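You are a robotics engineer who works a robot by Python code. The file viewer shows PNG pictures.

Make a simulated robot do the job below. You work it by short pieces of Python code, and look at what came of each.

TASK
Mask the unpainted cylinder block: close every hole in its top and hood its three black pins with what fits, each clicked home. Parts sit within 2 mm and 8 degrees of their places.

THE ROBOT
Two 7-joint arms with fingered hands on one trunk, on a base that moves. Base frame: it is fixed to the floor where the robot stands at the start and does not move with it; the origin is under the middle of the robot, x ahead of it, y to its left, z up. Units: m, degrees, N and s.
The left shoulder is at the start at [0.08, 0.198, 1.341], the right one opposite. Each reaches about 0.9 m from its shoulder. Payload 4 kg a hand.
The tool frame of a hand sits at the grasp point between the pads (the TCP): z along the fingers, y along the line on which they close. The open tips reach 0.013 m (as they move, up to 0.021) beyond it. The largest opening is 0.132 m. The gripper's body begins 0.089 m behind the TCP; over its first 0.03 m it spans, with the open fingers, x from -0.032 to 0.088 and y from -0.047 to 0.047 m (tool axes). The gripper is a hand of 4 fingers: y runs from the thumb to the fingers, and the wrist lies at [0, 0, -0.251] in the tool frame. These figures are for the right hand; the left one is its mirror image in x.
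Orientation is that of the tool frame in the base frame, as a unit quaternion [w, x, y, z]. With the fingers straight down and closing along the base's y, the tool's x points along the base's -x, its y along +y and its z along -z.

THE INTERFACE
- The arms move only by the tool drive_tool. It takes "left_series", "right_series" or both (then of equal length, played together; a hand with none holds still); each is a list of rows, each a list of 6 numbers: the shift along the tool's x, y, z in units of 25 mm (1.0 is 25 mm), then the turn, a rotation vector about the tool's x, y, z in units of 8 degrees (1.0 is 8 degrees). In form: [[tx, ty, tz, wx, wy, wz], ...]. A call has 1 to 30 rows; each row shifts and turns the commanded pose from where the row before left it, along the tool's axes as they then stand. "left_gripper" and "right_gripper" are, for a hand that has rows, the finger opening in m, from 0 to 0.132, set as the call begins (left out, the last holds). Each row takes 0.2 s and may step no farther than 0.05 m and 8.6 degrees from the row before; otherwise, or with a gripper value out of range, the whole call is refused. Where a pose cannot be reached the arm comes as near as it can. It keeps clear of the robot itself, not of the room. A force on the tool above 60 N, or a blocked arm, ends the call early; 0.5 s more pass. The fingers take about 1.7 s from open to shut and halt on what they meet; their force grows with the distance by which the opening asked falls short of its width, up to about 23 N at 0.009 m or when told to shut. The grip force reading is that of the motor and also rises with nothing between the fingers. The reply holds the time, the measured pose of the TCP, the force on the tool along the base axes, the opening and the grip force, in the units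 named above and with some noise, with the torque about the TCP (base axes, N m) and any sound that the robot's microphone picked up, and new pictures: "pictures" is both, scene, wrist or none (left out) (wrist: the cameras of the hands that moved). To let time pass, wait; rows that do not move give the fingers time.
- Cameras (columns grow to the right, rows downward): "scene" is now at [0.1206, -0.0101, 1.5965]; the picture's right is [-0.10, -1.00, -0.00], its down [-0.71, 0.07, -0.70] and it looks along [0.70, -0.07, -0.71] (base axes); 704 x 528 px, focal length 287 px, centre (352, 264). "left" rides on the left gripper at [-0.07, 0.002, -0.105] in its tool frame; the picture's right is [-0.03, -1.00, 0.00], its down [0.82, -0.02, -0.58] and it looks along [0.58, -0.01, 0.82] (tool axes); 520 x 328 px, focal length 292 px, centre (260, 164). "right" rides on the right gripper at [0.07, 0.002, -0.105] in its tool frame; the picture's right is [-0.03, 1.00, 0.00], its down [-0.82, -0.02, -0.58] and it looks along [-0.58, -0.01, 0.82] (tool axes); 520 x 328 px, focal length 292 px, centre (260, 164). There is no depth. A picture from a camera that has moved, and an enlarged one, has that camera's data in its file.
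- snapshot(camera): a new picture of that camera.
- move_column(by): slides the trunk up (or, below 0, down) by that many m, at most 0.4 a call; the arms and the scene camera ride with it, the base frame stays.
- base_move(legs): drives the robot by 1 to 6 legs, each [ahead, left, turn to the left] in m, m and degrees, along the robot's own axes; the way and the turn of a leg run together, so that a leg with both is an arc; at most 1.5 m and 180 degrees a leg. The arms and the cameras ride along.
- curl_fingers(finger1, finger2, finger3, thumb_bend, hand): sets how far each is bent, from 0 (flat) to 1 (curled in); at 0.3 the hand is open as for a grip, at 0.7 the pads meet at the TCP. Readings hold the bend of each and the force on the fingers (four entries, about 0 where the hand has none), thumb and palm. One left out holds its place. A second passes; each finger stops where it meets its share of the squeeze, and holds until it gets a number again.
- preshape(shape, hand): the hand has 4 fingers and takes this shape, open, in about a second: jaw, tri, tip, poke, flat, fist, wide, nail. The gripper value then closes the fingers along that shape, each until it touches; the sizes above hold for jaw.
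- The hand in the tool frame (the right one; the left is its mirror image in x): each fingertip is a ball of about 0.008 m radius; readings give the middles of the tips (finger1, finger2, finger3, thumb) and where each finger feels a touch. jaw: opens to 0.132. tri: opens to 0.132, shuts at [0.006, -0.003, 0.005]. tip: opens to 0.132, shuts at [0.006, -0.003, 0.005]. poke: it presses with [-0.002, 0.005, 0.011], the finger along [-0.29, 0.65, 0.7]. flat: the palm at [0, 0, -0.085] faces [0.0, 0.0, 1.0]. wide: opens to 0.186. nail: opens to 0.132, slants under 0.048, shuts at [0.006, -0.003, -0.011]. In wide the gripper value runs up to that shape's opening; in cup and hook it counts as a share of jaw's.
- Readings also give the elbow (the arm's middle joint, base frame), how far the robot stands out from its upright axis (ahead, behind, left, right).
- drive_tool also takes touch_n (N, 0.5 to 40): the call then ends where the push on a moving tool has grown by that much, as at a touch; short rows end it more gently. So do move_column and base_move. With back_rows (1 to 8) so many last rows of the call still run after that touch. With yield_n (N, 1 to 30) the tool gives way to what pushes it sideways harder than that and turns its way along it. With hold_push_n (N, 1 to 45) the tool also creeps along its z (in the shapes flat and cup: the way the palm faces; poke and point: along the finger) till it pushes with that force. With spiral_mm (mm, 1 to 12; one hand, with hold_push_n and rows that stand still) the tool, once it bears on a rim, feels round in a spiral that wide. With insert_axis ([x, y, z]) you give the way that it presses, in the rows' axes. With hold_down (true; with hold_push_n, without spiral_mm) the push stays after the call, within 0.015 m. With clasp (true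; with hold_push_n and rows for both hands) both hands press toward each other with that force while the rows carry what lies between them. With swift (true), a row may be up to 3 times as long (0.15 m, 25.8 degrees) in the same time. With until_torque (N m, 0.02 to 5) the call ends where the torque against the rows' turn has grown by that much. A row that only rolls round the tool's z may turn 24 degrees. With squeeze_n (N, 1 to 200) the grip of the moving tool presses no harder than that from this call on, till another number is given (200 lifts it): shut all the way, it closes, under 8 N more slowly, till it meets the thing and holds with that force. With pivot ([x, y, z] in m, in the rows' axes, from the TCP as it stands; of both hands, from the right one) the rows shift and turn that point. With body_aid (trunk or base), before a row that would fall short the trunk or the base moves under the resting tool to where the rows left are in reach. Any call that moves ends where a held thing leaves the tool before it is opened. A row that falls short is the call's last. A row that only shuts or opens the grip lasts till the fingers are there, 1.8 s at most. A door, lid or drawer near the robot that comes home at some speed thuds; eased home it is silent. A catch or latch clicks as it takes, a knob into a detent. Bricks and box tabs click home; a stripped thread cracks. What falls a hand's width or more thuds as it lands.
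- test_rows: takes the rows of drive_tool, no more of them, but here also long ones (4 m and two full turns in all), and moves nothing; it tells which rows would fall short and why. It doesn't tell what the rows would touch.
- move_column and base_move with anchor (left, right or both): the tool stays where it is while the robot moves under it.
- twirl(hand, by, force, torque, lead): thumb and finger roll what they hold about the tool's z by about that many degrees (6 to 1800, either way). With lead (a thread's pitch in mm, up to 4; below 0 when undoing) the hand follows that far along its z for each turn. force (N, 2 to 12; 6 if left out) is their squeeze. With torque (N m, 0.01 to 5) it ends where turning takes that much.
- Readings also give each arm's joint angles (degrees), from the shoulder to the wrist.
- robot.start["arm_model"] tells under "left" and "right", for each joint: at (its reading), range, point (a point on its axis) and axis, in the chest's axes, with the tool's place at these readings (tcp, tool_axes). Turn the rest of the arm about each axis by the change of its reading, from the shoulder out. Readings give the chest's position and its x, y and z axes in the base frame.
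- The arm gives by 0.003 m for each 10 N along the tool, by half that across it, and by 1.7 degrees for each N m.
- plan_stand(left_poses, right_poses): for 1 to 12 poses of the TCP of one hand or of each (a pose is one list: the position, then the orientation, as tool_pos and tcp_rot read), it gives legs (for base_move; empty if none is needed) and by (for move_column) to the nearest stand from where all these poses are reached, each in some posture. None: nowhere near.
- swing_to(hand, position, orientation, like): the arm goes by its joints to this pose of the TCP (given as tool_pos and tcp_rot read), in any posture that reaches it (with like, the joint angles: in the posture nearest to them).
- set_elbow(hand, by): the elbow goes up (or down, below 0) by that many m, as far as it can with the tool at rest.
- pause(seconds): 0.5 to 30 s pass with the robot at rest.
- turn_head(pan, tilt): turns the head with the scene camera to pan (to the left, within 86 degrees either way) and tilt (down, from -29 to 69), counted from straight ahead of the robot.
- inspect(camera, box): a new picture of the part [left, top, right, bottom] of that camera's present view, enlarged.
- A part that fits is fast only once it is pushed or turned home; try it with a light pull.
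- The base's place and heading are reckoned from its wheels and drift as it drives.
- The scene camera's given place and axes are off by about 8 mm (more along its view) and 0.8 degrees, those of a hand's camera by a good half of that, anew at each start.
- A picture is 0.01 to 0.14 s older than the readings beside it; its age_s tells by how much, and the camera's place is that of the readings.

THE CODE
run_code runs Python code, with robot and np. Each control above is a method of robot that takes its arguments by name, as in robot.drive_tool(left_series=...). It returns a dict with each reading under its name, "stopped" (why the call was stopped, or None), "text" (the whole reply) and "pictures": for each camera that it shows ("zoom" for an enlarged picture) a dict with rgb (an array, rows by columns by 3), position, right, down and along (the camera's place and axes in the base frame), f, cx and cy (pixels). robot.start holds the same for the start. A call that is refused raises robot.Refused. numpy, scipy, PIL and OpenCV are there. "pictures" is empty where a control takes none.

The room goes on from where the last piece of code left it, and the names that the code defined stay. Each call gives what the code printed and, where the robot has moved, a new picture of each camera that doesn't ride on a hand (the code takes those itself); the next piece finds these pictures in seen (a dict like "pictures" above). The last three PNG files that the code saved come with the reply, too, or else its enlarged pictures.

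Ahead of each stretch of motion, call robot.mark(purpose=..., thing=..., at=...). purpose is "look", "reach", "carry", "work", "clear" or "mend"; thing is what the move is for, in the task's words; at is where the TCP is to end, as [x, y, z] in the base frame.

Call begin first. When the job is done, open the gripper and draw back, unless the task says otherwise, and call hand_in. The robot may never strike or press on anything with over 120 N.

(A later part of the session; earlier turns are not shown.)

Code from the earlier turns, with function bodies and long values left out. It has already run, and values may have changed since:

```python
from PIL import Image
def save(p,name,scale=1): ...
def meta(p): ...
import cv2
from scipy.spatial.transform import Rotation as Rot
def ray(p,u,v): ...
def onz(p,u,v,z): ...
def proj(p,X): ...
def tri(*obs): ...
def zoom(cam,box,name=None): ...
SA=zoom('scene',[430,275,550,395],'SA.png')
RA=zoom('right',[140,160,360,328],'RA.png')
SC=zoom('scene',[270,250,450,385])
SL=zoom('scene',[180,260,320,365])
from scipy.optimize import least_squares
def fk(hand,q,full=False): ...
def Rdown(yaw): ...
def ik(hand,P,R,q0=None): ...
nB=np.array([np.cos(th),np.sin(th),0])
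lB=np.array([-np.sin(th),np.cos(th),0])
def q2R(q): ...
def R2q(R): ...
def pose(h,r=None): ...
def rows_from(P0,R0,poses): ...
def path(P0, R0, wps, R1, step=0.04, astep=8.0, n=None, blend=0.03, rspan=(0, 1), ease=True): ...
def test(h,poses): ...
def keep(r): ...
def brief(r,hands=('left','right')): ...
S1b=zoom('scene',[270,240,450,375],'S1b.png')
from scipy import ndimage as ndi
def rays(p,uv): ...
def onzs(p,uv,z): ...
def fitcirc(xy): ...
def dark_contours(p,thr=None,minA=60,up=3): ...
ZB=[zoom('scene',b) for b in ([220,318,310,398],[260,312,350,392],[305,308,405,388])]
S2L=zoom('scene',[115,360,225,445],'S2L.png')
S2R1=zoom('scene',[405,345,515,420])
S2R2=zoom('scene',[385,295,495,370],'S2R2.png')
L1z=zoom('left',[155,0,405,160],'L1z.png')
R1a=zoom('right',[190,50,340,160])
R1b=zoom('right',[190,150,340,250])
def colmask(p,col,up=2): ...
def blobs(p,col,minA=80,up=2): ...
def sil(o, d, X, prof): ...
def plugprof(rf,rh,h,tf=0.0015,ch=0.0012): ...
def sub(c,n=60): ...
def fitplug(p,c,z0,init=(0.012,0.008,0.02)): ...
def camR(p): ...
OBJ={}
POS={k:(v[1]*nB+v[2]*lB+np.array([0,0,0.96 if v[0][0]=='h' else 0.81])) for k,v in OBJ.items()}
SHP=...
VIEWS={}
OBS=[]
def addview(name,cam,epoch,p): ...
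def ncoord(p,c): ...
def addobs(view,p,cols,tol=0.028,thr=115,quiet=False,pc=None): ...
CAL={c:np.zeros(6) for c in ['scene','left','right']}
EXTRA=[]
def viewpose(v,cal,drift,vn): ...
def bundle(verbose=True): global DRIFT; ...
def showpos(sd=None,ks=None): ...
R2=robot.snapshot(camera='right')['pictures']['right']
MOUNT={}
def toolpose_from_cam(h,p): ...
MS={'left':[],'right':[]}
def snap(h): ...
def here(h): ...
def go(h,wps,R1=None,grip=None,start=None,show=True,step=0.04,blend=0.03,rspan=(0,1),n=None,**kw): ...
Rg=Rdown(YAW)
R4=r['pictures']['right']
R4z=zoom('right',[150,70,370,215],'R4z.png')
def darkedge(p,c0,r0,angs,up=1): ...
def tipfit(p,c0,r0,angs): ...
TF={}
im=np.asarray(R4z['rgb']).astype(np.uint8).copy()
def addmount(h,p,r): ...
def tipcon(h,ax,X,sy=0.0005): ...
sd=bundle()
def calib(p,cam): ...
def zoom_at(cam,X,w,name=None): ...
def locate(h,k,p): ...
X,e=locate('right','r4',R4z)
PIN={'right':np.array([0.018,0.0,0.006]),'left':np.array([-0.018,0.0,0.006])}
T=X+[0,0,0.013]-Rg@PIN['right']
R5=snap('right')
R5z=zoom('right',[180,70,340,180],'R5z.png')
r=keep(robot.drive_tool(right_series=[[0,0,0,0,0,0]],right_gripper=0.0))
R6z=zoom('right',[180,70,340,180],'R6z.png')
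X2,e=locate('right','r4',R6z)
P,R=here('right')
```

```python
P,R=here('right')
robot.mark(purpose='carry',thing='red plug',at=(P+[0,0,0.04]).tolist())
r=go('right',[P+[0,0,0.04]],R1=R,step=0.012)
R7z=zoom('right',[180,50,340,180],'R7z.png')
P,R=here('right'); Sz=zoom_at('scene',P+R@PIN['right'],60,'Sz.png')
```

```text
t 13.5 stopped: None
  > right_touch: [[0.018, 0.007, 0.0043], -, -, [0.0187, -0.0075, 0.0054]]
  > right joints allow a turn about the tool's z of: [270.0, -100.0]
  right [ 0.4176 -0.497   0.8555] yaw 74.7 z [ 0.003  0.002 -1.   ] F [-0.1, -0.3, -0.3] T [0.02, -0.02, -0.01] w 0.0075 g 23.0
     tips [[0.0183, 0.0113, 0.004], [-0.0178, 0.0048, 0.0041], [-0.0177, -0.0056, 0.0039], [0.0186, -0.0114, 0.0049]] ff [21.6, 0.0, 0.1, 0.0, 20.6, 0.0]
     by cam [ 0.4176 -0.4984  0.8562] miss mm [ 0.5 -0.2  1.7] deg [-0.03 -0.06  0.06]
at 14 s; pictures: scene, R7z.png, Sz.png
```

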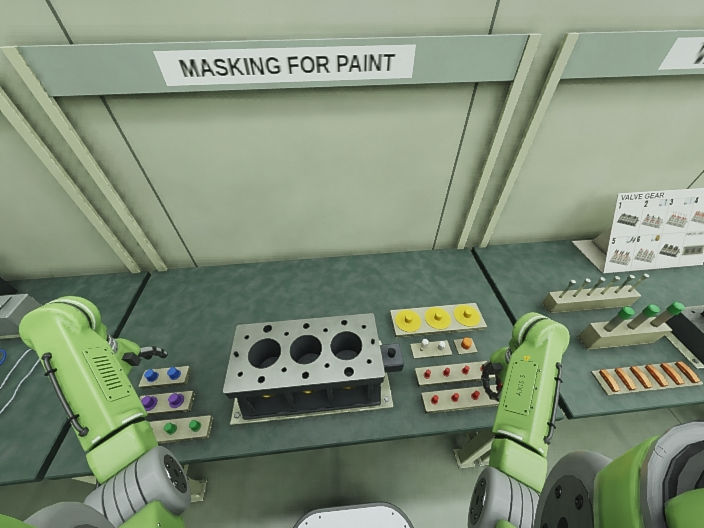

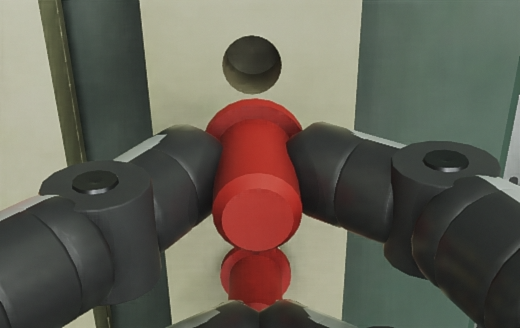

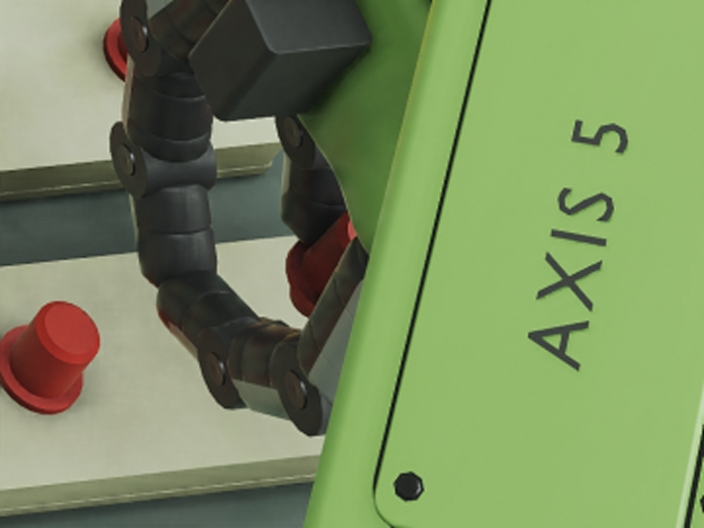

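```python
def contour_free(p,col,u,dark=78):
    m=colmask(p,col,2); cs,_=cv2.findContours(m,cv2.RETR_EXTERNAL,cv2.CHAIN_APPROX_NONE)
    c=max(cs,key=lambda c:cv2.pointPolygonTest(c,(float(u[0]*2),float(u[1]*2)),True))[:,0,:].astype(float)
    t=np.roll(c,-4,0)-np.roll(c,4,0); nn=np.c_[-t[:,1],t[:,0]]; nn/=np.linalg.norm(nn,axis=1)[:,None]+1e-9
    if ((c-c.mean(0))*nn).sum()<0: nn=-nn
    c=(c+0.5*nn+0.5)/2
    im=np.asarray(p['rgb']).astype(float)
    # refine each point to the strongest colour edge along the normal
    ss=np.linspace(-3,3,25); pts=c[:,None,:]+ss[None,:,None]*nn[:,None,:]
    prof=np.stack([ndi.map_coordinates(im[...,k],[pts[...,1]-0.5,pts[...,0]-0.5],order=1,mode='nearest') for k in range(3)],-1)
    gr=np.linalg.norm(np.gradient(ndi.gaussian_filter1d(prof,2,axis=1),axis=1),axis=2)
    c=c+nn*ss[np.argmax(gr[:,4:-4],1)+4][:,None]
    out=c+nn*5; g=ndi.map_coordinates(im.mean(2),[out[:,1]-0.5,out[:,0]-0.5],order=1,mode='nearest')
    return c,g>dark
def cam_in_tool(h):
    Rm,tm=MOUNT[h]; c=CAL[h]; return tm+Rm@c[:3],Rm@Rot.from_rotvec(c[3:]).as_matrix()
def inhand(h,col,p,X0,prof=None,sz=0.0005,name=None,dark=78,up0=(0,0)):
    # returns collar-bottom centre and the plug's up axis, in the tool frame
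    o,Rc=cam_in_tool(h); prof=plugprof(*SHP[col]) if prof is None else prof
    q=Rc.T@(np.array(X0)-[0,0,0.012]-o); u=np.array([p['cx']+p['f']*q[0]/q[2],p['cy']+p['f']*q[1]/q[2]])
    c,ok=contour_free(p,col,u,dark); cc=sub(c[ok],min(160,ok.sum())); d=ncoord(p,cc)@Rc.T
    F=np.diag([1.,-1,-1])
    def res(v):
        Rp=Rot.from_rotvec([v[3],v[4],0]).as_matrix()@F
        return sil(Rp.T@(o-v[:3]),d@Rp,np.zeros(3),prof)*1000
    f=lambda v:np.r_[res(v),(v[2]-X0[2])/sz*0.4]
    s=least_squares(f,[*X0,*up0],x_scale=[0.001]*3+[0.03]*2,loss='soft_l1',f_scale=0.3)
    s=least_squares(f,s.x,x_scale=[0.001]*3+[0.03]*2,loss='cauchy',f_scale=0.12)
    v=s.x; e=res(v); up=Rot.from_rotvec([v[3],v[4],0]).apply([0,0,-1.])
    if name:
        im=np.asarray(p['rgb']).astype(np.uint8).copy(); im=cv2.resize(im,None,fx=2,fy=2,interpolation=cv2.INTER_CUBIC)
        for a,b in zip(cc,e): cv2.circle(im,(int(a[0]*2),int(a[1]*2)),2,(0,255,255) if abs(b)<0.2 else (255,0,255),-1)
        Image.fromarray(im).save(name)
    print('   in hand',(v[:3]*1000).round(2),'tilt',np.degrees(v[3:]).round(2),'med',np.median(np.abs(e)).round(3),'inl',(np.abs(e)<0.2).mean().round(2))
    return v[:3],up
for p in [R5z,R6z]: inhand('right','red',p,[0.018,0,0.0165]); inhand('right','red',p,[0.018,0,0.0165],sz=0.01)
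inhand('right','red',R7z,[0.018,0,0.0165],sz=0.01)
Xh,uph=inhand('right','red',R7z,[0.018,0,0.016],name='t.png')
```

```text
in hand [18.86  0.48 14.02] tilt [-0.01 -2.23] med 0.025 inl 0.99
   in hand [18.87  0.48 14.01] tilt [-0.01 -2.23] med 0.026 inl 0.99
   in hand [18.88  0.97 13.85] tilt [-0.9  -2.34] med 0.022 inl 0.98
   in hand [18.89  0.97 13.82] tilt [-0.89 -2.36] med 0.022 inl 0.98
   in hand [24.59 -0.54  4.11] tilt [ 7.75 24.15] med 0.629 inl 0.33
   in hand [23.73 -0.31  5.44] tilt [ 6.46 20.85] med 0.718 inl 0.33
at 14 s; pictures: t.png
```

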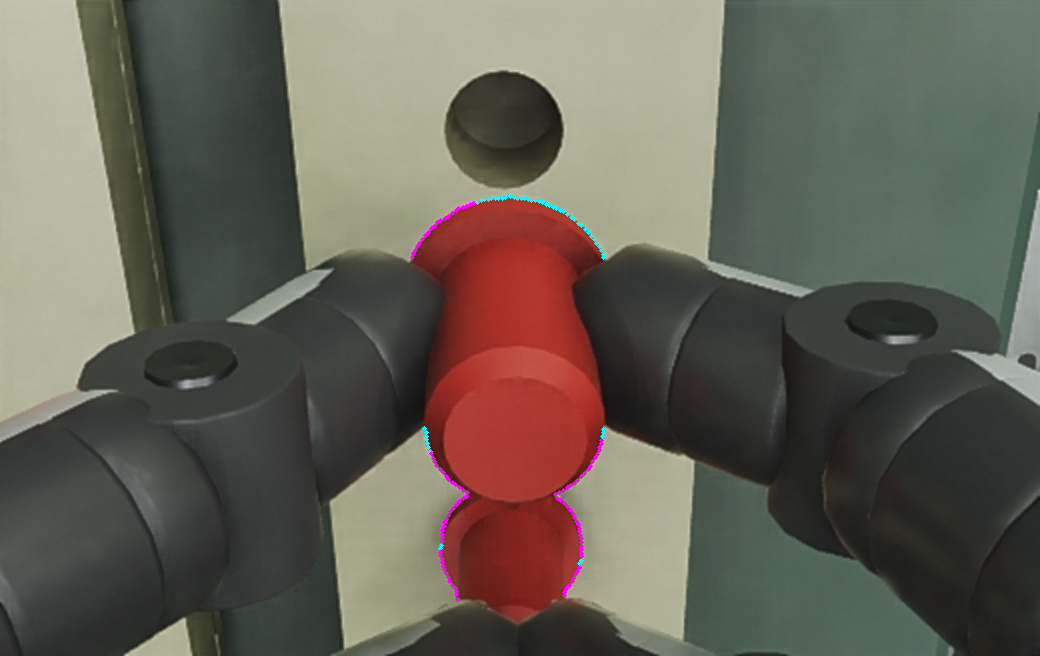

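```python
def refine_edges(p,c,w=2.0):
    t=np.roll(c,-4,0)-np.roll(c,4,0); nn=np.c_[-t[:,1],t[:,0]]; nn/=np.linalg.norm(nn,axis=1)[:,None]+1e-9
    im=np.asarray(p['rgb']).astype(float); ss=np.linspace(-w-1,w+1,49); pts=c[:,None,:]+ss[None,:,None]*nn[:,None,:]
    prof=np.stack([ndi.map_coordinates(im[...,k],[pts[...,1]-0.5,pts[...,0]-0.5],order=1,mode='nearest') for k in range(3)],-1)
    gr=np.linalg.norm(np.gradient(ndi.gaussian_filter1d(prof,4,axis=1),axis=1),axis=2)
    return c+nn*ss[np.argmax(gr[:,8:-8],1)+8][:,None]
_blobs=blobs
def blobs(p,col,minA=80,up=2): return [refine_edges(p,c) for c in _blobs(p,col,minA,up)]
_dc=dark_contours
def dark_contours(p,thr=None,minA=60,up=3): return [refine_edges(p,c) for c in _dc(p,thr,minA,up)]
def fitplug(p,c,z0,init=(0.012,0.008,0.02)):
    c=sub(c,120); d=rays(p,c); o=np.array(p['position']); X0=onz(p,*c.mean(0),z0+0.008)
    s=least_squares(lambda v:sil(o,d,[v[0],v[1],z0],plugprof(*v[2:],*init[3:]))*1000,[X0[0],X0[1],*init[:3]],x_scale=0.001,loss='soft_l1',f_scale=0.2)
    return s.x,np.sqrt(np.mean(s.fun**2))
for c in ['red','green','blue','purple','yellow']:
    SHP[c]=list(SHP[c][:3])+[0.0015,0.0013]
    EXTRA.append(([('sh',c)],lambda s:np.array([(s[3]-0.0015)/0.0005,(s[4]-0.0013)/0.0003])))
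EXTRA.append(([('sh','yellow')],lambda s:np.array([(s[1]-0.0118)/0.0005,(s[2]-0.025)/0.0005])))
OBS=[o for o in OBS if o[0]=='L0']
def ao(view,p,cols,**k): addobs(view,p,cols,pc=calib(p,VIEWS[view]['cam']),tol=0.012,**k)
ao('S0',SA,['red','yellow']); ao('S0',SL,['green','blue','purple']); ao('S0',SC,['holes']); ao('S1',S1b,['holes'])
for p in ZB: ao('S2',p,['holes'])
ao('S2',S2L,['green','blue','purple']); ao('S2',S2R1,['red']); ao('S2',S2R2,['yellow'])
ao('L1',L1z,['green','blue','purple']); ao('R0',RA,['red','yellow']); ao('R1',R1a,['red']); ao('R1',R1b,['red']); ao('R4',R4z,['red']); ao('R4',R4,['red']); ao('R2',R2,['red'])
addview('R5','right',1,R5z); ao('R5',R5z,['red']); ao('R5',R5,['red'])
sd=bundle(); showpos(sd,['r4','r3','sF1','sB4'])
def inhand(h,col,p,X0,prof=None,sz=0.0005,name=None,dark=78,up0=(0,0),gate=1.6,quiet=False):
    o,Rc=cam_in_tool(h); prof=plugprof(*SHP[col]) if prof is None else prof
    q=Rc.T@(np.array(X0)-[0,0,0.012]-o); u=np.array([p['cx']+p['f']*q[0]/q[2],p['cy']+p['f']*q[1]/q[2]])
    c,ok=contour_free(p,col,u,dark); cc=sub(c[ok],min(240,ok.sum())); d=ncoord(p,cc)@Rc.T
    F=np.diag([1.,-1,-1])
    def res(v,d):
        Rp=Rot.from_rotvec([v[3],v[4],0]).as_matrix()@F
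        return sil(Rp.T@(o-v[:3]),d@Rp,np.zeros(3),prof)*1000
    v=np.array([*X0,*up0])
    for g_,fs in [(gate*2,0.5),(gate,0.25),(0.5,0.1)]:
        dd=d[np.abs(res(v,d))<g_]
        v=least_squares(lambda v:np.r_[res(v,dd),[(v[2]-X0[2])/sz*0.08]*25],v,x_scale=[0.001]*3+[0.03]*2,loss='cauchy',f_scale=fs).x
    e=res(v,d); up=Rot.from_rotvec([v[3],v[4],0]).apply([0,0,-1.])
    if name:
        im=np.asarray(p['rgb']).astype(np.uint8).copy(); im=cv2.resize(im,None,fx=2,fy=2,interpolation=cv2.INTER_CUBIC)
        for a,b in zip(cc,e): cv2.circle(im,(int(a[0]*2),int(a[1]*2)),1,(0,255,255) if abs(b)<0.2 else (255,0,255),-1)
        Image.fromarray(im).save(name)
    if not quiet: print('   in hand',(v[:3]*1000).round(2),'tilt',np.degrees(v[3:]).round(2),'med',np.median(np.abs(e)).round(3),'inl',(np.abs(e)<0.2).mean().round(2))
    return v[:3],up
P,R=toolpose_from_cam('right',R5z); X0=R.T@(POS['r4']-P); print('expected',X0*1000)
for p in [R5z,R6z,R7z]: inhand('right','red',p,X0); inhand('right','red',p,X0,sz=0.05,name='t.png')
```

```text
S0 ['r4', 'r3', 'r2', 'r1', 'r8', 'r7', 'r6', 'r5']
S0 ['g1', 'g2', 'g3', 'g4', 'b1', 'b2', 'p1', 'p2']
S0 ['mF1', 'sF1', 'sF2', 'B1', 'sB1', 'sB2', 'mB1', 'sB3', 'mB2']
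S1 ['mF1', 'sF1', 'mF2', 'sF2', 'mF3', 'sF3', 'sF4', 'B1', 'sB1', 'B2', 'sB2', 'mB1', 'B3', 'sB3', 'mB2', 'sB4', 'mB3']
S2 ['mF3', 'mF2', 'sF4', 'sF3', 'B3', 'sB4', 'sB3', 'mB3', 'mB2']
S2 ['mF1', 'sF2', 'B2', 'sB2', 'mB1']
S2 ['sF1', 'B1', 'sB1']
S2 ['g2', 'g1', 'b2', 'b1', 'p1']
S2 ['r1', 'r2', 'r3', 'r4', 'r5', 'r6', 'r7', 'r8']
S2 []
L1 ['g1', 'g2', 'b1', 'p1']
R0 ['r5', 'r6', 'r7', 'r8', 'r1', 'r2', 'r3', 'r4']
R1 ['r7', 'r3', 'r8', 'r4']
R1 ['r5', 'r1', 'r6', 'r2']
R4 ['r3', 'r4']
R4 ['r5', 'r1', 'r2']
R2 ['r5', 'r1', 'r6', 'r2', 'r7', 'r3', 'r8', 'r4']
R5 ['r4']
R5 ['r3', 'r8']
Traceback (most recent call last):
  File "code29", line 27, in <module>
    sd=bundle(); showpos(sd,['r4','r3','sF1','sB4'])
  File "code20", line 47, in bundle
    blocks.append(((lambda x,keys=keys,fn=fn:np.atleast_1d(fn(*[x[idx[q]] for q in keys]))),np.concatenate([ar[idx[q]] for q in keys])))
                                                                                                               ~~~^^^
KeyError: ('sh', 'yellow')
at 14 s; pictures: none, as the robot has not moved
```

```python
for vw,p in [('S2',S2R2),('S0',SA)]:
    pc=calib(p,'scene')
    for c in blobs(p,'yellow',2000):
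        cc,r_,e=fitcirc(onzs(pc,c,0.799)[:,:2]); k=min(['y1','y2','y3'],key=lambda k:np.linalg.norm(POS[k][:2]-cc)); print(vw,k,cc,r_,e)
        if e<0.0006: OBS.append((vw,k,ncoord(p,sub(c,30))))
print(SHP['yellow'])
EXTRA.append(([('z','red'),('z','yellow')],lambda a,b:(a-b)/0.002))
sd=bundle(); showpos(sd,['r4','r3','sF1','sB4'])
def inhand(h,col,p,X0,prof=None,sz=0.0005,name=None,dark=78,up0=(0,0),gate=1.6,quiet=False):
    o,Rc=cam_in_tool(h); prof=plugprof(*SHP[col]) if prof is None else prof
    q=Rc.T@(np.array(X0)-[0,0,0.012]-o); u=np.array([p['cx']+p['f']*q[0]/q[2],p['cy']+p['f']*q[1]/q[2]])
    c,ok=contour_free(p,col,u,dark); cc=sub(c[ok],min(240,ok.sum())); d=ncoord(p,cc)@Rc.T
    F=np.diag([1.,-1,-1])
    def res(v,d):
        Rp=Rot.from_rotvec([v[3],v[4],0]).as_matrix()@F
        return sil(Rp.T@(o-v[:3]),d@Rp,np.zeros(3),prof)*1000
    v=np.array([*X0,*up0])
    for g_,fs in [(gate*2,0.5),(gate,0.25),(0.5,0.1)]:
        dd=d[np.abs(res(v,d))<g_]
        v=least_squares(lambda v:np.r_[res(v,dd),[(v[2]-X0[2])/sz*0.08]*25],v,x_scale=[0.001]*3+[0.03]*2,loss='cauchy',f_scale=fs).x
    e=res(v,d); up=Rot.from_rotvec([v[3],v[4],0]).apply([0,0,-1.])
    if name:
        im=np.asarray(p['rgb']).astype(np.uint8).copy(); im=cv2.resize(im,None,fx=2,fy=2,interpolation=cv2.INTER_CUBIC)
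        for a,b in zip(cc,e): cv2.circle(im,(int(a[0]*2),int(a[1]*2)),1,(0,255,255) if abs(b)<0.2 else (255,0,255),-1)
        Image.fromarray(im).save(name)
    if not quiet: print('   in hand',(v[:3]*1000).round(2),'tilt',np.degrees(v[3:]).round(2),'med',np.median(np.abs(e)).round(3),'inl',(np.abs(e)<0.2).mean().round(2))
    return v[:3],up
P,R=toolpose_from_cam('right',R5z); X0=R.T@(POS['r4']-P); print('expected',X0*1000)
for p in [R5z,R6z,R7z]: inhand('right','red',p,X0); inhand('right','red',p,X0,sz=0.05,name='t.png')
```

```text
S2 y1 [ 0.70805141 -0.41429188] 0.04319351278372744 0.000430217302632992
S2 y2 [ 0.68070725 -0.51054369] 0.043327116526324864 0.0004813151565727069
S2 y3 [ 0.65343812 -0.60664436] 0.04348682370079849 0.0004921738038636762
S0 y3 [ 0.65286955 -0.60719827] 0.043323358723759135 0.0006684645478999575
S0 y2 [ 0.68017751 -0.51100122] 0.043267145896634614 0.0006549690869022502
S0 y1 [ 0.70738098 -0.41474311] 0.04327738505101954 0.0006435447618609344
[np.float64(0.04286087949552283), np.float64(0.012275435867545923), np.float64(0.024797724391172456), 0.0015, 0.0013]
cost 381.3 iters 4
scene [ 2.1 -4.3 -8.9] [-0.05 -0.95 -0.33] sd [1.1 1.3 1. ] [0.07 0.07 0.08]
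left [ 2.9 -0.1 -1.6] [ 0.1  -0.02 -0.27] sd [1.1 1.1 1. ] [0.2  0.19 0.15]
right [ 1.1 -1.4 -4.7] [ 0.35  0.21 -0.32] sd [0.4 0.2 0.9] [0.05 0.06 0.07]
drift [-0.0013  0.0003  0.001 ]
{'blue': (0.7981, 0.9), 'green': (0.7982, 0.9), 'h': (0.958, 1.0), 'purple': (0.7982, 0.9), 'red': (0.7981, 0.8), 'yellow': (0.7983, 2.1)}
{'blue': [15.06, 11.85, 25.34, 1.82, 1.3], 'green': [12.03, 9.41, 25.07, 1.75, 1.3], 'hb': [39.88], 'hl': [11.8], 'hm': [8.8], 'hs': [6.3], 'purple': [18.56, 11.84, 25.38, 2.0, 1.3], 'red': [9.38, 6.83, 26.37, 2.46, 2.0], 'yellow': [42.86, 11.8, 25.0, 1.92, 1.3]}
vn {'S2': ([0.0, 0.1, -0.1], [-0.04, 0.01, 0.0]), 'L0': ([0.0, -0.0, -0.1], [0.0, 0.0, 0.0]), 'L1': ([0.0, 0.0, 0.1], [-0.0, -0.0, -0.0]), 'R0': ([-0.0, -0.0, -0.3], [-0.05, 0.01, -0.03]), 'R1': ([0.4, -0.4, 0.0], [0.05, 0.01, 0.02]), 'R4': ([-0.4, -0.3, 0.0], [0.02, -0.02, -0.01]), 'R2': ([0.5, 0.9, 0.6], [-0.03, 0.05, -0.0]), 'R5': ([-0.6, -0.3, -0.4], [0.01, -0.04, 0.02])}
r4 [ 0.4127 -0.5163  0.7981] n 0.5411 l -0.3797 [0.3 0.5]
r3 [ 0.4279 -0.4624  0.7981] n 0.5405 l -0.3237 [0.3 0.5]
sF1 [ 0.5562 -0.2004  0.958 ] n 0.5901 l -0.0362 [0.5 0.6]
sB4 [0.7304 0.0629 0.958 ] n 0.6834 l 0.2654 [0.7 0.9]
expected [18.83426216 -0.55326077 16.19828976]
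   in hand [18.57  0.17 15.54] tilt [-0.1  -0.79] med 0.023 inl 1.0
   in hand [18.69  0.18 15.17] tilt [-0.1 -1.1] med 0.023 inl 0.99
   in hand [18.37  0.67 15.99] tilt [-1.02 -0.41] med 0.031 inl 0.99
   in hand [18.72  0.68 14.89] tilt [-0.99 -1.4 ] med 0.023 inl 0.99
   in hand [18.2   0.41 16.09] tilt [1.64 0.52] med 0.057 inl 0.63
   in hand [18.68  0.44 14.52] tilt [ 1.65 -1.02] med 0.041 inl 0.63
at 14 s; pictures: t.png
```

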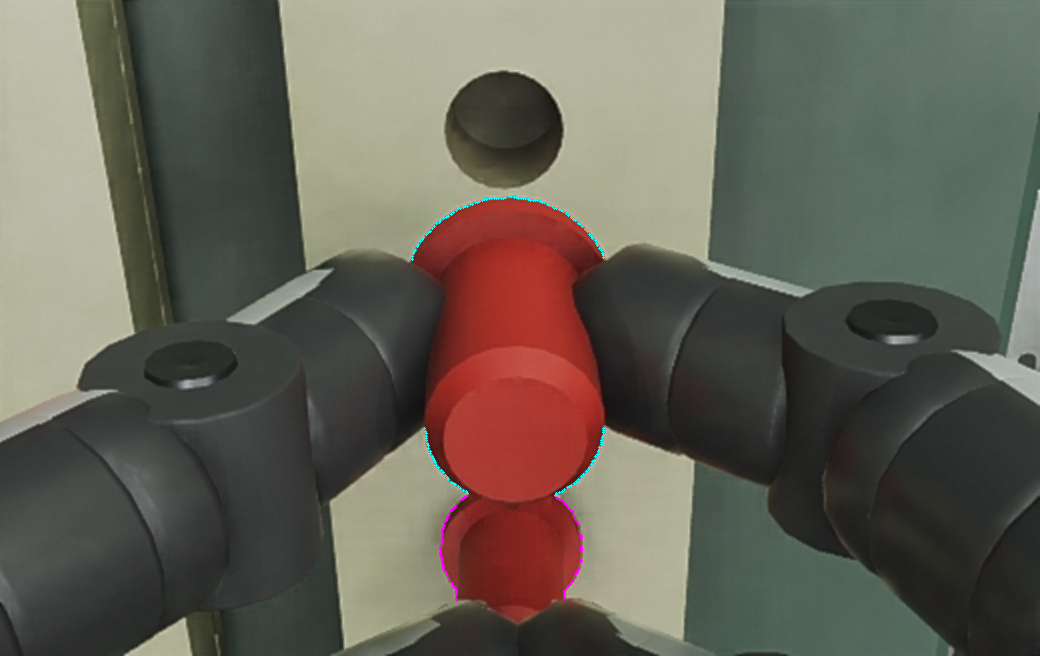

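```python
Xh,uph=inhand('right','red',R7z,[0.0185,0,0.016],sz=0.001)
def NL(n,l,z): return n*nB+l*lB+np.array([0,0,z])
def upright_R(R,up):
    a=R@up; ax=np.cross(a,[0,0,1.]); s=np.linalg.norm(ax)
    return R if s<1e-9 else Rot.from_rotvec(ax/s*np.arcsin(s)).as_matrix()@R
def testp(h,ps,start=None):
    P,R=start or here(h); t=robot.test_rows(**{h+'_series':rows_from(P,R,ps)})['text']
    return ' | '.join(l for l in t.split('\n') if 'fingertips' not in l)
P,R=here('right')
for k in ['sB4','sF4','sB3','sF3','sB2','sF2','sB1','sF1']:
    Rt=upright_R(Rg,uph); T=POS[k]+[0,0,0.024]-Rt@Xh
    wps=[NL(min(T@nB,0.64),-0.17,1.005),T+[0,0,0.007]-0.04*lB,T]
    ps=path(P,R,wps,Rt,blend=0.06); print(k,len(ps),testp('right',ps)[:200])
```

```text
in hand [18.34  0.42 15.64] tilt [1.64 0.08] med 0.051 inl 0.63
sB4 20 every row is in reach
sF4 19 every row is in reach
sB3 17 every row is in reach
sF3 17 every row is in reach
sB2 15 every row is in reach
sF2 14 every row is in reach
sB1 12 every row is in reach
sF1 12 every row is in reach
at 14 s; pictures: scene
```

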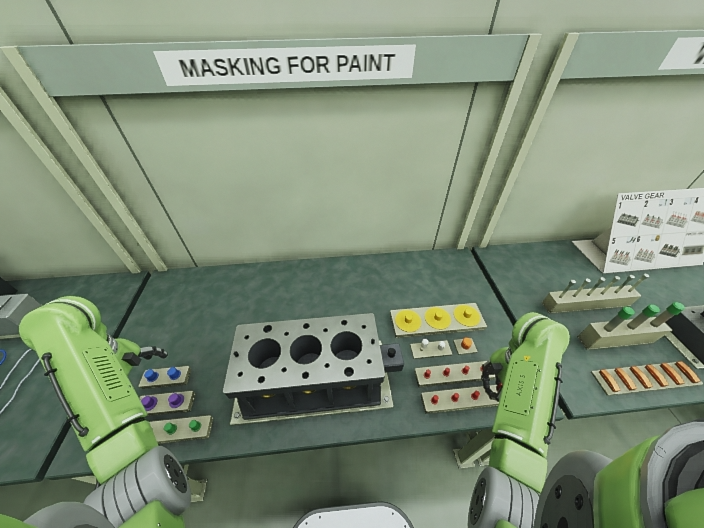

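```python
k='sB4'; Rt=upright_R(Rg,uph); T=POS[k]+[0,0,0.025]-Rt@Xh
wps=[NL(T@nB-0.02,-0.19,1.012),T+[0,0,0.010]-0.04*lB,T]
print(testp('right',path(P,R,wps,Rt,blend=0.06)))
robot.mark(purpose='carry',thing='red plug',at=T.tolist())
r=go('right',wps,R1=Rt,blend=0.06,step=0.045)
R8=snap('right'); save(R8,'R8.png',2); R8z=zoom('right',[180,60,340,180],'R8z.png')
P,R=here('right'); Sz=zoom_at('scene',P+R@Xh,60,'Sz.png')
```

```text
every row is in reach
t 18.3 stopped: None
  > right_touch: [[0.0172, 0.0057, 0.0051], -, -, [0.0186, -0.0074, 0.0043]]
  > right joints allow a turn about the tool's z of: [170.0, -180.0]
  right [0.7409 0.0779 0.9991] yaw 74.3 z [-0.024  0.005 -1.   ] F [1.0, 0.3, 0.2] T [-0.01, -0.03, 0.0] w 0.0075 g 23.3
     tips [[0.0183, 0.0113, 0.004], [-0.0178, 0.0048, 0.0041], [-0.0177, -0.0056, 0.0039], [0.0186, -0.0114, 0.0049]] ff [21.4, 0.0, 0.0, 0.0, 20.4, 0.0]
     by cam [0.7402 0.0772 0.9982] miss mm [ 4.  -3.1 -0.4] deg [-0.15 -0.09 -0.02]
at 18 s; pictures: scene, R8.png, R8z.png, Sz.png
```

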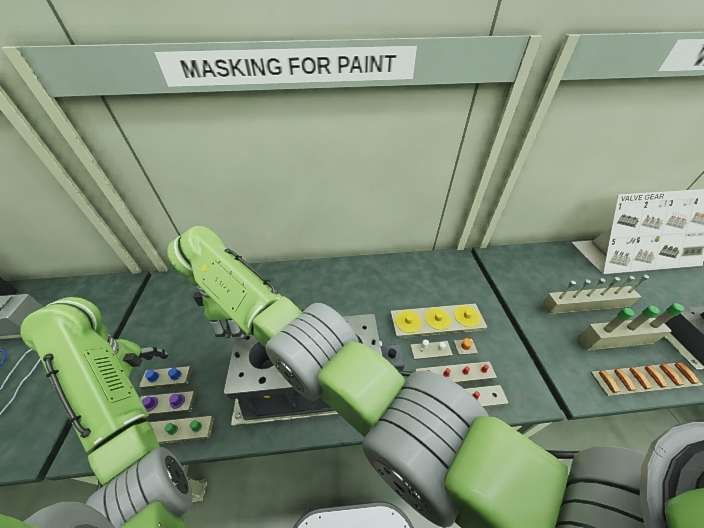

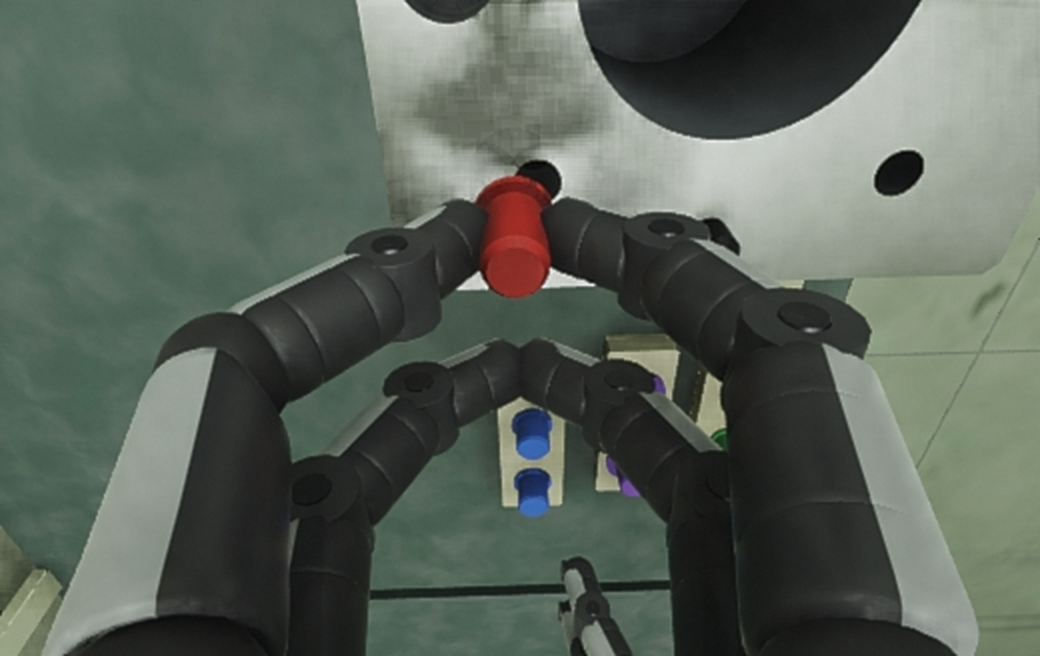

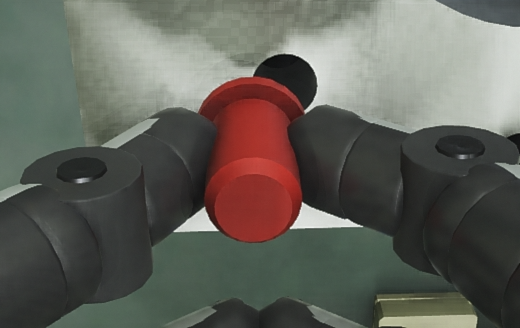

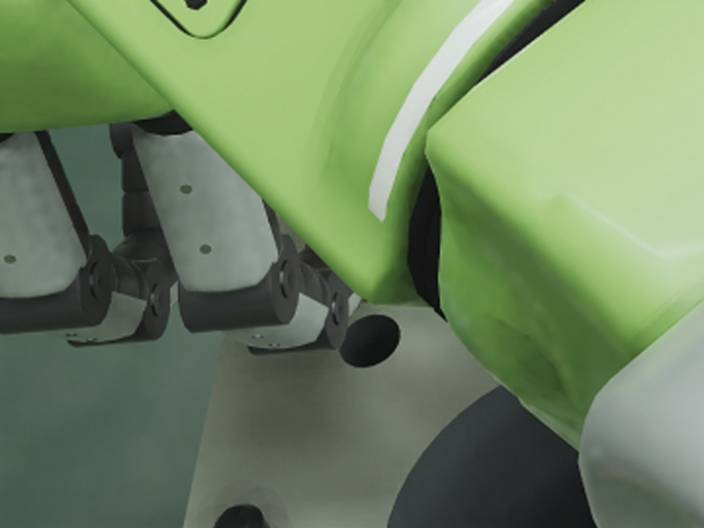

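```python
def hole_edges(p,pc,k,X=None,win=0.003,N=72):
    X=POS[k].copy() if X is None else X.copy(); r0=SHP[OBJ[k][0]][0]
    im=np.asarray(p['rgb']).astype(float); H,W=im.shape[:2]; g=im.mean(2); sat=(im.max(2)-im.min(2))/(im.max(2)+15)
    for it,w in enumerate([win,0.0012]):
        a=np.linspace(0,2*np.pi,N,endpoint=False); rr=np.linspace(r0-w-0.001,r0+w+0.001,81); pts=[]
        for t in a:
            Q=X+np.outer(rr,[np.cos(t),np.sin(t),0]); uv=proj(pc,Q)
            if uv.min()<2 or uv[:,0].max()>W-2 or uv[:,1].max()>H-2: continue
            s=ndi.map_coordinates(g,[uv[:,1]-0.5,uv[:,0]-0.5],order=1); sa=ndi.map_coordinates(sat,[uv[:,1]-0.5,uv[:,0]-0.5],order=1)
            m=int(0.0009/(rr[1]-rr[0])); d=np.gradient(ndi.gaussian_filter1d(s,max(1,m/5))); i=m+np.argmax(d[m:-m])
            if s[i-m]<80 and s[i+m]>s[i-m]+40 and s[i+m]>80 and sa[i+m]<0.22 and sa[i-m]<0.3 and m<i<len(s)-m-1: pts.append(uv[i])
        if len(pts)<10: return None,None
        pts=np.array(pts); Y=onzs(pc,pts,X[2])[:,:2]
        s=least_squares(lambda c:(np.linalg.norm(Y-c,axis=1)-r0)*1000,X[:2],x_scale=0.001,loss='cauchy',f_scale=0.3 if it==0 else 0.12); X[:2]=s.x
    ok=np.abs(s.fun)<0.35
    if ok.sum()<10: return None,None
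    return X,pts[ok]
def addholes(view,ps,h,ks=None,draw=None):
    out={}
    for p in ps:
        pc=calib(p,h); im=np.asarray(p['rgb']).astype(np.uint8).copy()
        for k in ks or [k for k in OBJ if OBJ[k][0][0]=='h' and k not in DONE]:
            if k in out or (POS[k]-pc['position'])@pc['along']<0.05: continue
            X,pts=hole_edges(p,pc,k)
            if X is None or len(pts)<18 or np.linalg.norm(X-POS[k])>0.003: continue
            out[k]=X; print('   ',k,len(pts),'pts; off mm',((X-POS[k])[:2]*1000).round(2),'free r',round(fitcirc(onzs(pc,pts,X[2])[:,:2])[1]*1000,2))
            if view: OBS.append((view,k,ncoord(p,sub(pts,min(30,len(pts))))))
    return out
DONE=set()
R8z2=zoom('right',[380,40,520,130]); R8z3=zoom('right',[270,0,480,100])
addview('R8','right',1,R8z); HO=addholes('R8',[R8z,R8z2,R8z3,R8],'right')
sd=bundle(); showpos(sd,['sB4','sF4','sF1'])
HO=addholes(None,[R8z,R8z2,R8z3,R8],'right')
Xh,uph=inhand('right','red',R8z,[0.0185,0,0.016],sz=0.001,name='t.png'); inhand('right','red',R8z,[0.0185,0,0.016],sz=0.1)
```

```text
sB4 41 pts; off mm [-1.84 -0.21] free r 6.4
    sF4 72 pts; off mm [-1.86 -0.02] free r 6.43
    B3 21 pts; off mm [-1.77 -0.  ] free r 40.07
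cost 389.7 iters 2
scene [ 2.4 -3.2 -8.5] [-0.03 -0.99 -0.4 ] sd [0.9 1.1 0.8] [0.07 0.07 0.05]
left [ 2.8  1.  -1. ] [ 0.18 -0.15 -0.39] sd [1.  1.  0.8] [0.19 0.18 0.13]
right [ 0.9 -1.4 -4.4] [ 0.34  0.25 -0.39] sd [0.3 0.2 0.9] [0.05 0.05 0.05]
drift [-0.001   0.0001  0.0006]
{'blue': (0.7982, 0.9), 'green': (0.7984, 0.9), 'h': (0.9583, 0.9), 'purple': (0.7983, 0.9), 'red': (0.7981, 0.8), 'yellow': (0.7983, 2.1)}
{'blue': [15.04, 11.84, 25.31, 1.82, 1.3], 'green': [12.02, 9.4, 25.04, 1.74, 1.3], 'hb': [39.82], 'hl': [11.78], 'hm': [8.78], 'hs': [6.31], 'purple': [18.54, 11.84, 25.33, 1.99, 1.3], 'red': [9.37, 6.82, 26.34, 2.46, 2.0], 'yellow': [42.83, 11.8, 25.0, 1.95, 1.3]}
vn {'L0': ([0.2, 0.1, -0.1], [-0.0, 0.01, 0.01]), 'L1': ([-0.2, -0.1, 0.1], [0.0, -0.02, -0.01]), 'R0': ([0.1, -0.0, -0.3], [-0.04, 0.02, -0.04]), 'R1': ([0.4, -0.4, 0.1], [0.05, 0.01, 0.03]), 'R4': ([-0.5, -0.3, -0.0], [0.02, -0.03, -0.01]), 'R2': ([0.6, 0.9, 0.6], [-0.03, 0.05, 0.0]), 'R5': ([-0.6, -0.3, -0.5], [0.01, -0.05, 0.02]), 'R8': ([-0.2, 0.0, 0.1], [-0.0, -0.02, -0.01])}
sB4 [0.7291 0.0627 0.9583] n 0.6822 l 0.2648 [0.4 0.6]
sF4 [0.6367 0.0887 0.9583] n 0.5862 l 0.2638 [0.4 0.5]
sF1 [ 0.5555 -0.2003  0.9583] n 0.5894 l -0.0363 [0.4 0.5]
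    sB4 41 pts; off mm [-0.34 -0.03] free r 6.38
    sF4 72 pts; off mm [-0.36  0.03] free r 6.41
    B3 21 pts; off mm [-0.3   0.04] free r 39.94
   in hand [18.67 -0.03 15.7 ] tilt [ 1.2  -0.17] med 0.022 inl 0.95
   in hand [18.93 -0.   14.87] tilt [ 1.17 -0.91] med 0.022 inl 0.95
at 18 s; pictures: t.png
```

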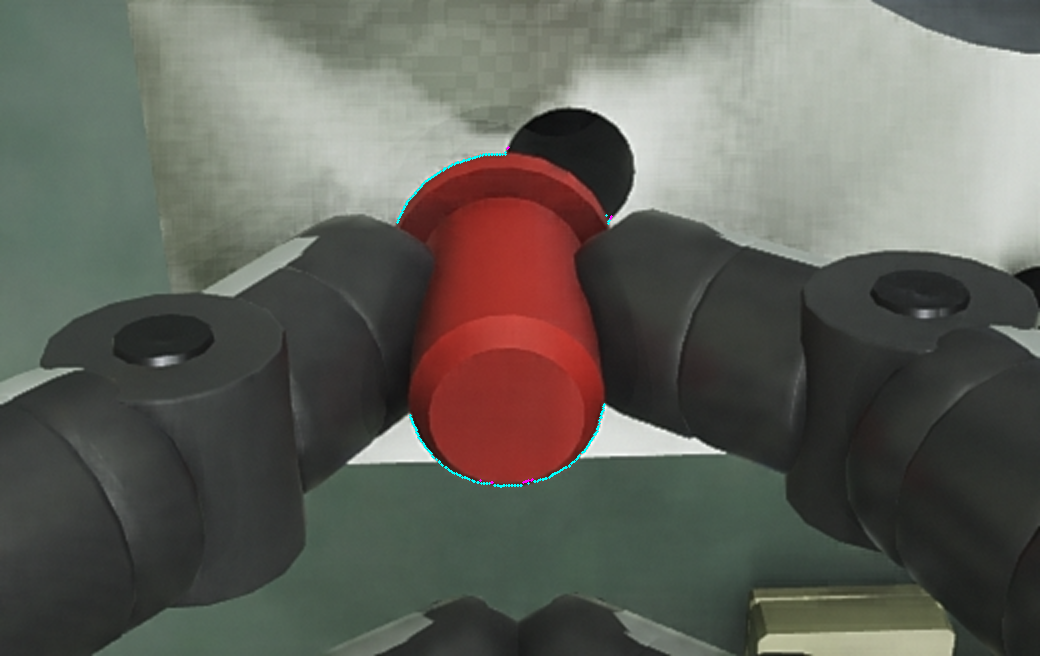

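```python
CR={'right':Rot.from_euler('z',-0.435,degrees=True).as_matrix()@Rt,'left':None}
def drive(h,ps,start,grip=None,show=True,**kw):
    # ps: wanted poses; start: (P,R) taken as the commanded pose at the start
    rows=rows_from(*start,ps); a={h+'_series':rows}
    if grip is not None: a[h+'_gripper']=grip
    r=keep(robot.drive_tool(**a,**kw)); CR[h]=ps[-1][1]
    if show:
        brief(r,[h]); P,R=here(h); print('     by cam',P.round(4),'miss mm',((P-ps[-1][0])*1000).round(2),'deg',np.degrees(Rot.from_matrix(R@ps[-1][1].T).as_rotvec()).round(2))
    return r
def gap(h,H,Xh,uph,L=0.010):
    P,R=here(h); tip=P+R@(Xh-uph*L); a=R@uph
    print('   stem end - hole mm',((tip-H)*1000).round(2),'collar height',round((P+R@Xh-H)[2]*1000,2),'lean deg',np.degrees(a[:2]).round(2))
    return tip-H,(P+R@Xh-H)[2]
H=HO['sB4']; e,hc=gap('right',H,Xh,uph)
P,R=here('right'); d=np.array([-e[0],-e[1],0.019-hc])
robot.mark(purpose='carry',thing='red plug',at=(P+d).tolist())
r=drive('right',[(P+d*[0.8,0.8,0.4],CR['right']),(P+d,CR['right'])],(P,CR['right']))
R9z=zoom('right',[180,60,340,180],'R9z.png'); R9z2=zoom('right',[380,40,520,130])
HO=addholes(None,[R9z,R9z2],'right'); Xh,uph=inhand('right','red',R9z,[0.0185,0,0.016],sz=0.001); gap('right',HO.get('sB4',H),Xh,uph)
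```

```text
stem end - hole mm [ 5.97 -3.35 14.32] collar height 24.32 lean deg [ 0.27 -0.21]
t 19.2 stopped: None
  > right_touch: [[0.018, 0.0071, 0.0038], -, -, [0.0187, -0.0082, 0.0052]]
  > right joints allow a turn about the tool's z of: [170.0, -180.0]
  right [0.7324 0.0792 0.9918] yaw 74.2 z [-0.026  0.005 -1.   ] F [-1.0, 0.3, 0.1] T [0.0, -0.01, -0.02] w 0.0075 g 22.9
     tips [[0.0183, 0.0113, 0.004], [-0.0178, 0.0048, 0.0041], [-0.0177, -0.0056, 0.0039], [0.0186, -0.0114, 0.0049]] ff [21.5, 0.1, 0.1, 0.0, 20.5, 0.1]
     by cam [0.733  0.0796 0.9906] miss mm [-1.23 -0.87 -2.33] deg [-0.1  -0.08  0.4 ]
    sF4 72 pts; off mm [ 0.72 -1.26] free r 6.33
   in hand [18.71 -0.06 15.57] tilt [ 1.29 -0.31] med 0.029 inl 0.94
   stem end - hole mm [-1.2  -0.88  6.78] collar height 16.78 lean deg [ 0.16 -0.36]
at 19 s; pictures: scene, R9z.png
```

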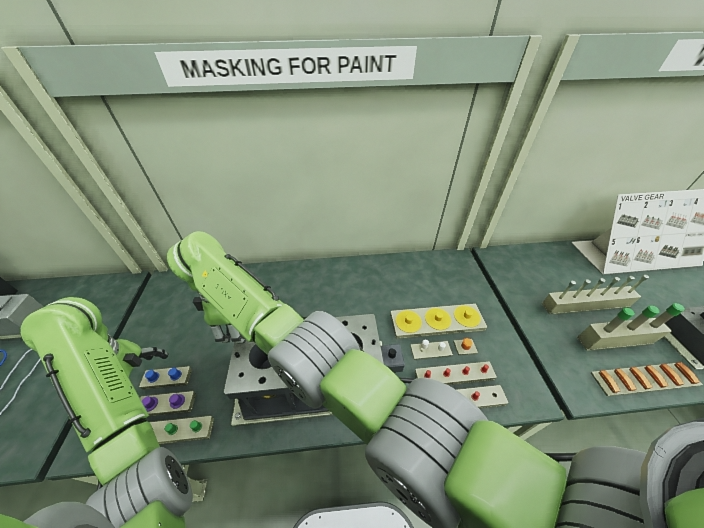

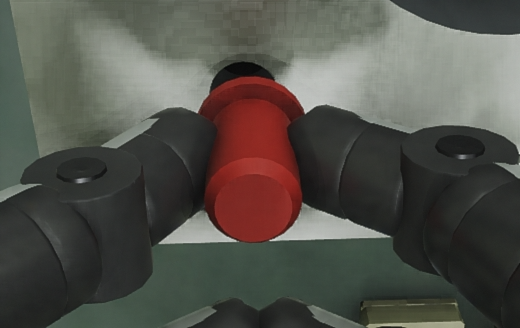

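```python
def hole_edges(p,pc,k,X=None,win=0.003,N=96):
    X=POS[k].copy() if X is None else X.copy(); r0=SHP[OBJ[k][0]][0]
    if r0>0.02: N=240
    im=np.asarray(p['rgb']).astype(float); H,W=im.shape[:2]; g=im.mean(2); sat=(im.max(2)-im.min(2))/(im.max(2)+25)
    for it,w in enumerate([win,0.001]):
        a=np.linspace(0,2*np.pi,N,endpoint=False); rr=np.linspace(r0-w-0.001,r0+w+0.001,81); pts=[]
        for t in a:
            Q=X+np.outer(rr,[np.cos(t),np.sin(t),0]); uv=proj(pc,Q)
            if uv.min()<2 or uv[:,0].max()>W-2 or uv[:,1].max()>H-2: continue
            s=ndi.map_coordinates(g,[uv[:,1]-0.5,uv[:,0]-0.5],order=1); sa=ndi.map_coordinates(sat,[uv[:,1]-0.5,uv[:,0]-0.5],order=1)
            m=int(0.0007/(rr[1]-rr[0])); d=np.gradient(ndi.gaussian_filter1d(s,max(1,m/4))); i=m+np.argmax(d[m:-m])
            if s[i-m]<(45 if r0<0.01 else 85) and s[i+m]>s[i-m]+30 and s[i+m]>55 and sa[i+m]<0.2 and sa[i-m]<0.25 and m<i<len(s)-m-1: pts.append(uv[i])
        if len(pts)<10: return None,None
        pts=np.array(pts); Y=onzs(pc,pts,X[2])[:,:2]
        s=least_squares(lambda c:(np.linalg.norm(Y-c,axis=1)-r0)*1000,X[:2],x_scale=0.001,loss='cauchy',f_scale=0.3 if it==0 else 0.12); X[:2]=s.x
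    ok=np.abs(s.fun)<(0.3 if r0<0.02 else 0.7)
    if ok.sum()<10: return None,None
    return X,pts[ok]
def blockfix(h,ps=None,quiet=False,extra=None):
    # true tool pose in the block's frame, from hole outlines
    full=snap(h); pf=calib(full,h); E=[]
    for k in [k for k in OBJ if OBJ[k][0][0]=='h' and k not in DONE]:
        if (POS[k]-pf['position'])@pf['along']<0.05: continue
        u=proj(pf,POS[k]); r0=SHP[OBJ[k][0]][0]; rp=r0*292/((POS[k]-pf['position'])@pf['along'])
        if u[0]<-rp or u[0]>520+rp or u[1]<-rp or u[1]>328+rp: continue
        p=full if r0>0.02 else zoom_at(h,POS[k],130)
        X,pts=hole_edges(p,calib(p,h),k)
        if X is None or len(pts)<16 or np.linalg.norm(X-POS[k])>0.005: continue
        E.append((k,ncoord(p,pts),r0,0.25 if r0>0.02 else 0.12))
    o0=pf['position']; R0_=camR(pf)
    def res(v,k,nc,r0):
        R=Rot.from_rotvec(v[3:]).as_matrix()@R0_; o=o0+v[:3]; d=nc@R.T; Y=o+d*((POS[k][2]-o[2])/d[:,2])[:,None]
        return (np.linalg.norm(Y[:,:2]-POS[k][:2],axis=1)-r0)*1000
    def f(v): return np.concatenate([res(v,k,nc,r0)/s/np.sqrt(max(1,len(nc)/12)) for k,nc,r0,s in E]+[v[:3]/0.0015,v[3:]/np.radians(0.12)])
    s=least_squares(f,np.zeros(6),x_scale=[0.001]*3+[0.002]*3,loss='soft_l1',f_scale=1.0); v=s.x
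    sdv=np.sqrt(np.diag(np.linalg.inv(s.jac.T@s.jac)))
    R=Rot.from_rotvec(v[3:]).as_matrix()@R0_; o=o0+v[:3]; ot,Rt_=cam_in_tool(h); Rtool=R@Rt_.T; Ptool=o-Rtool@ot
    if not quiet: print('   fix mm',(v[:3]*1000).round(2),'sd',(sdv[:3]*1000).round(2),'deg',np.degrees(v[3:]).round(2),{k:(len(nc),round(float(np.sqrt(np.mean(res(v,k,nc,r0)**2))),2)) for k,nc,r0,_ in E})
    return Ptool,Rtool
def gap2(PR,k,Xh,uph,L=0.010):
    P,R=PR; H=POS[k]; tip=P+R@(Xh-uph*L); a=R@uph
    print('   stem end - hole mm',((tip-H)*1000).round(2),'collar height',round((P+R@Xh-H)[2]*1000,2),'lean deg',np.degrees(a[:2]).round(2))
    return tip-H,(P+R@Xh-H)[2]
PRt=blockfix('right'); e,hc=gap2(PRt,'sB4',Xh,uph)
R9z=zoom('right',[215,70,305,130],'R9z.png'); print(meta(R9z))
```

```text
fix mm [-1.24  0.21  2.34] sd [0.44 0.28 0.23] deg [-0.01 -0.49 -0.13] {'sF4': (96, 0.09), 'sB4': (36, 0.07), 'B3': (99, 0.1), 'mB3': (22, 0.06)}
   stem end - hole mm [-1.5  -0.77  9.24] collar height 19.24 lean deg [-0.34 -0.35]
{'position': [0.7152, 0.0116, 1.0961], 'right': [-0.955, 0.2954, 0.0262], 'down': [0.256, 0.7764, 0.5758], 'along': [0.1498, 0.5566, -0.8171], 'f': 1598.4, 'cx': 260.0, 'cy': 513.9, 'age_s': 0.044}
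at 19 s; pictures: R9z.png
```

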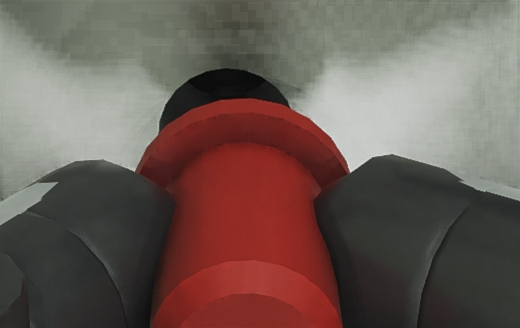

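```python
P,R=here('right'); Rc=CR['right']; d=np.array([-e[0],-e[1],0])
ps=[(P+d+[0,0,-z],Rc) for z in [0.001,0.003,0.006,0.009,0.0115,0.014,0.016,0.018,0.020]]
robot.mark(purpose='carry',thing='red plug',at=ps[-1][0].tolist())
r=drive('right',ps,(P,Rc),touch_n=4)
R10z=zoom('right',[180,60,340,180],'R10z.png')
PRt=blockfix('right'); Xh,uph=inhand('right','red',R10z,[0.0185,0,0.016],sz=0.001); e,hc=gap2(PRt,'sB4',Xh,uph)
```

```text
t 21.6 stopped: stopped in row 9 (right hand): the force on the tool changed by as much as was asked; the commanded pose now lies on the row's line, as far along as the tool got
  > right_touch: [[0.0182, 0.0058, 0.0048], -, -, [0.0192, -0.0081, 0.0054]]
  > right joints allow a turn about the tool's z of: [160.0, -180.0]
  > heard: snap
  > stopped in row 9 (right hand): the force on the tool changed by as much as was asked; the commanded pose now lies on the row's line, as far along as the tool got
  right [0.7342 0.0816 0.9753] yaw 74.3 z [-0.024  0.002 -1.   ] F [0.8, -2.6, -1.4] T [0.0, -0.04, 0.0] w 0.0075 g 23.0
     tips [[0.0183, 0.0113, 0.004], [-0.0178, 0.0048, 0.0041], [-0.0177, -0.0056, 0.0039], [0.0194, -0.0118, 0.005]] ff [22.1, 0.0, 0.0, 0.0, 21.9, 0.1]
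     by cam [0.7347 0.081  0.9747] miss mm [0.23 0.58 4.12] deg [-0.18 -0.14  0.39]
   fix mm [-0.52 -0.2  -0.22] sd [0.29 0.25 0.21] deg [-0.04 -0.03 -0.11] {'sF4': (96, 0.11), 'B3': (103, 0.09), 'mB3': (26, 0.05)}
   in hand [19.37 -0.3  15.82] tilt [1.57 0.72] med 0.02 inl 1.0
   stem end - hole mm [-0.08 -0.81 -9.58] collar height 0.42 lean deg [0.08 0.83]
at 22 s; pictures: scene, R10z.png
```

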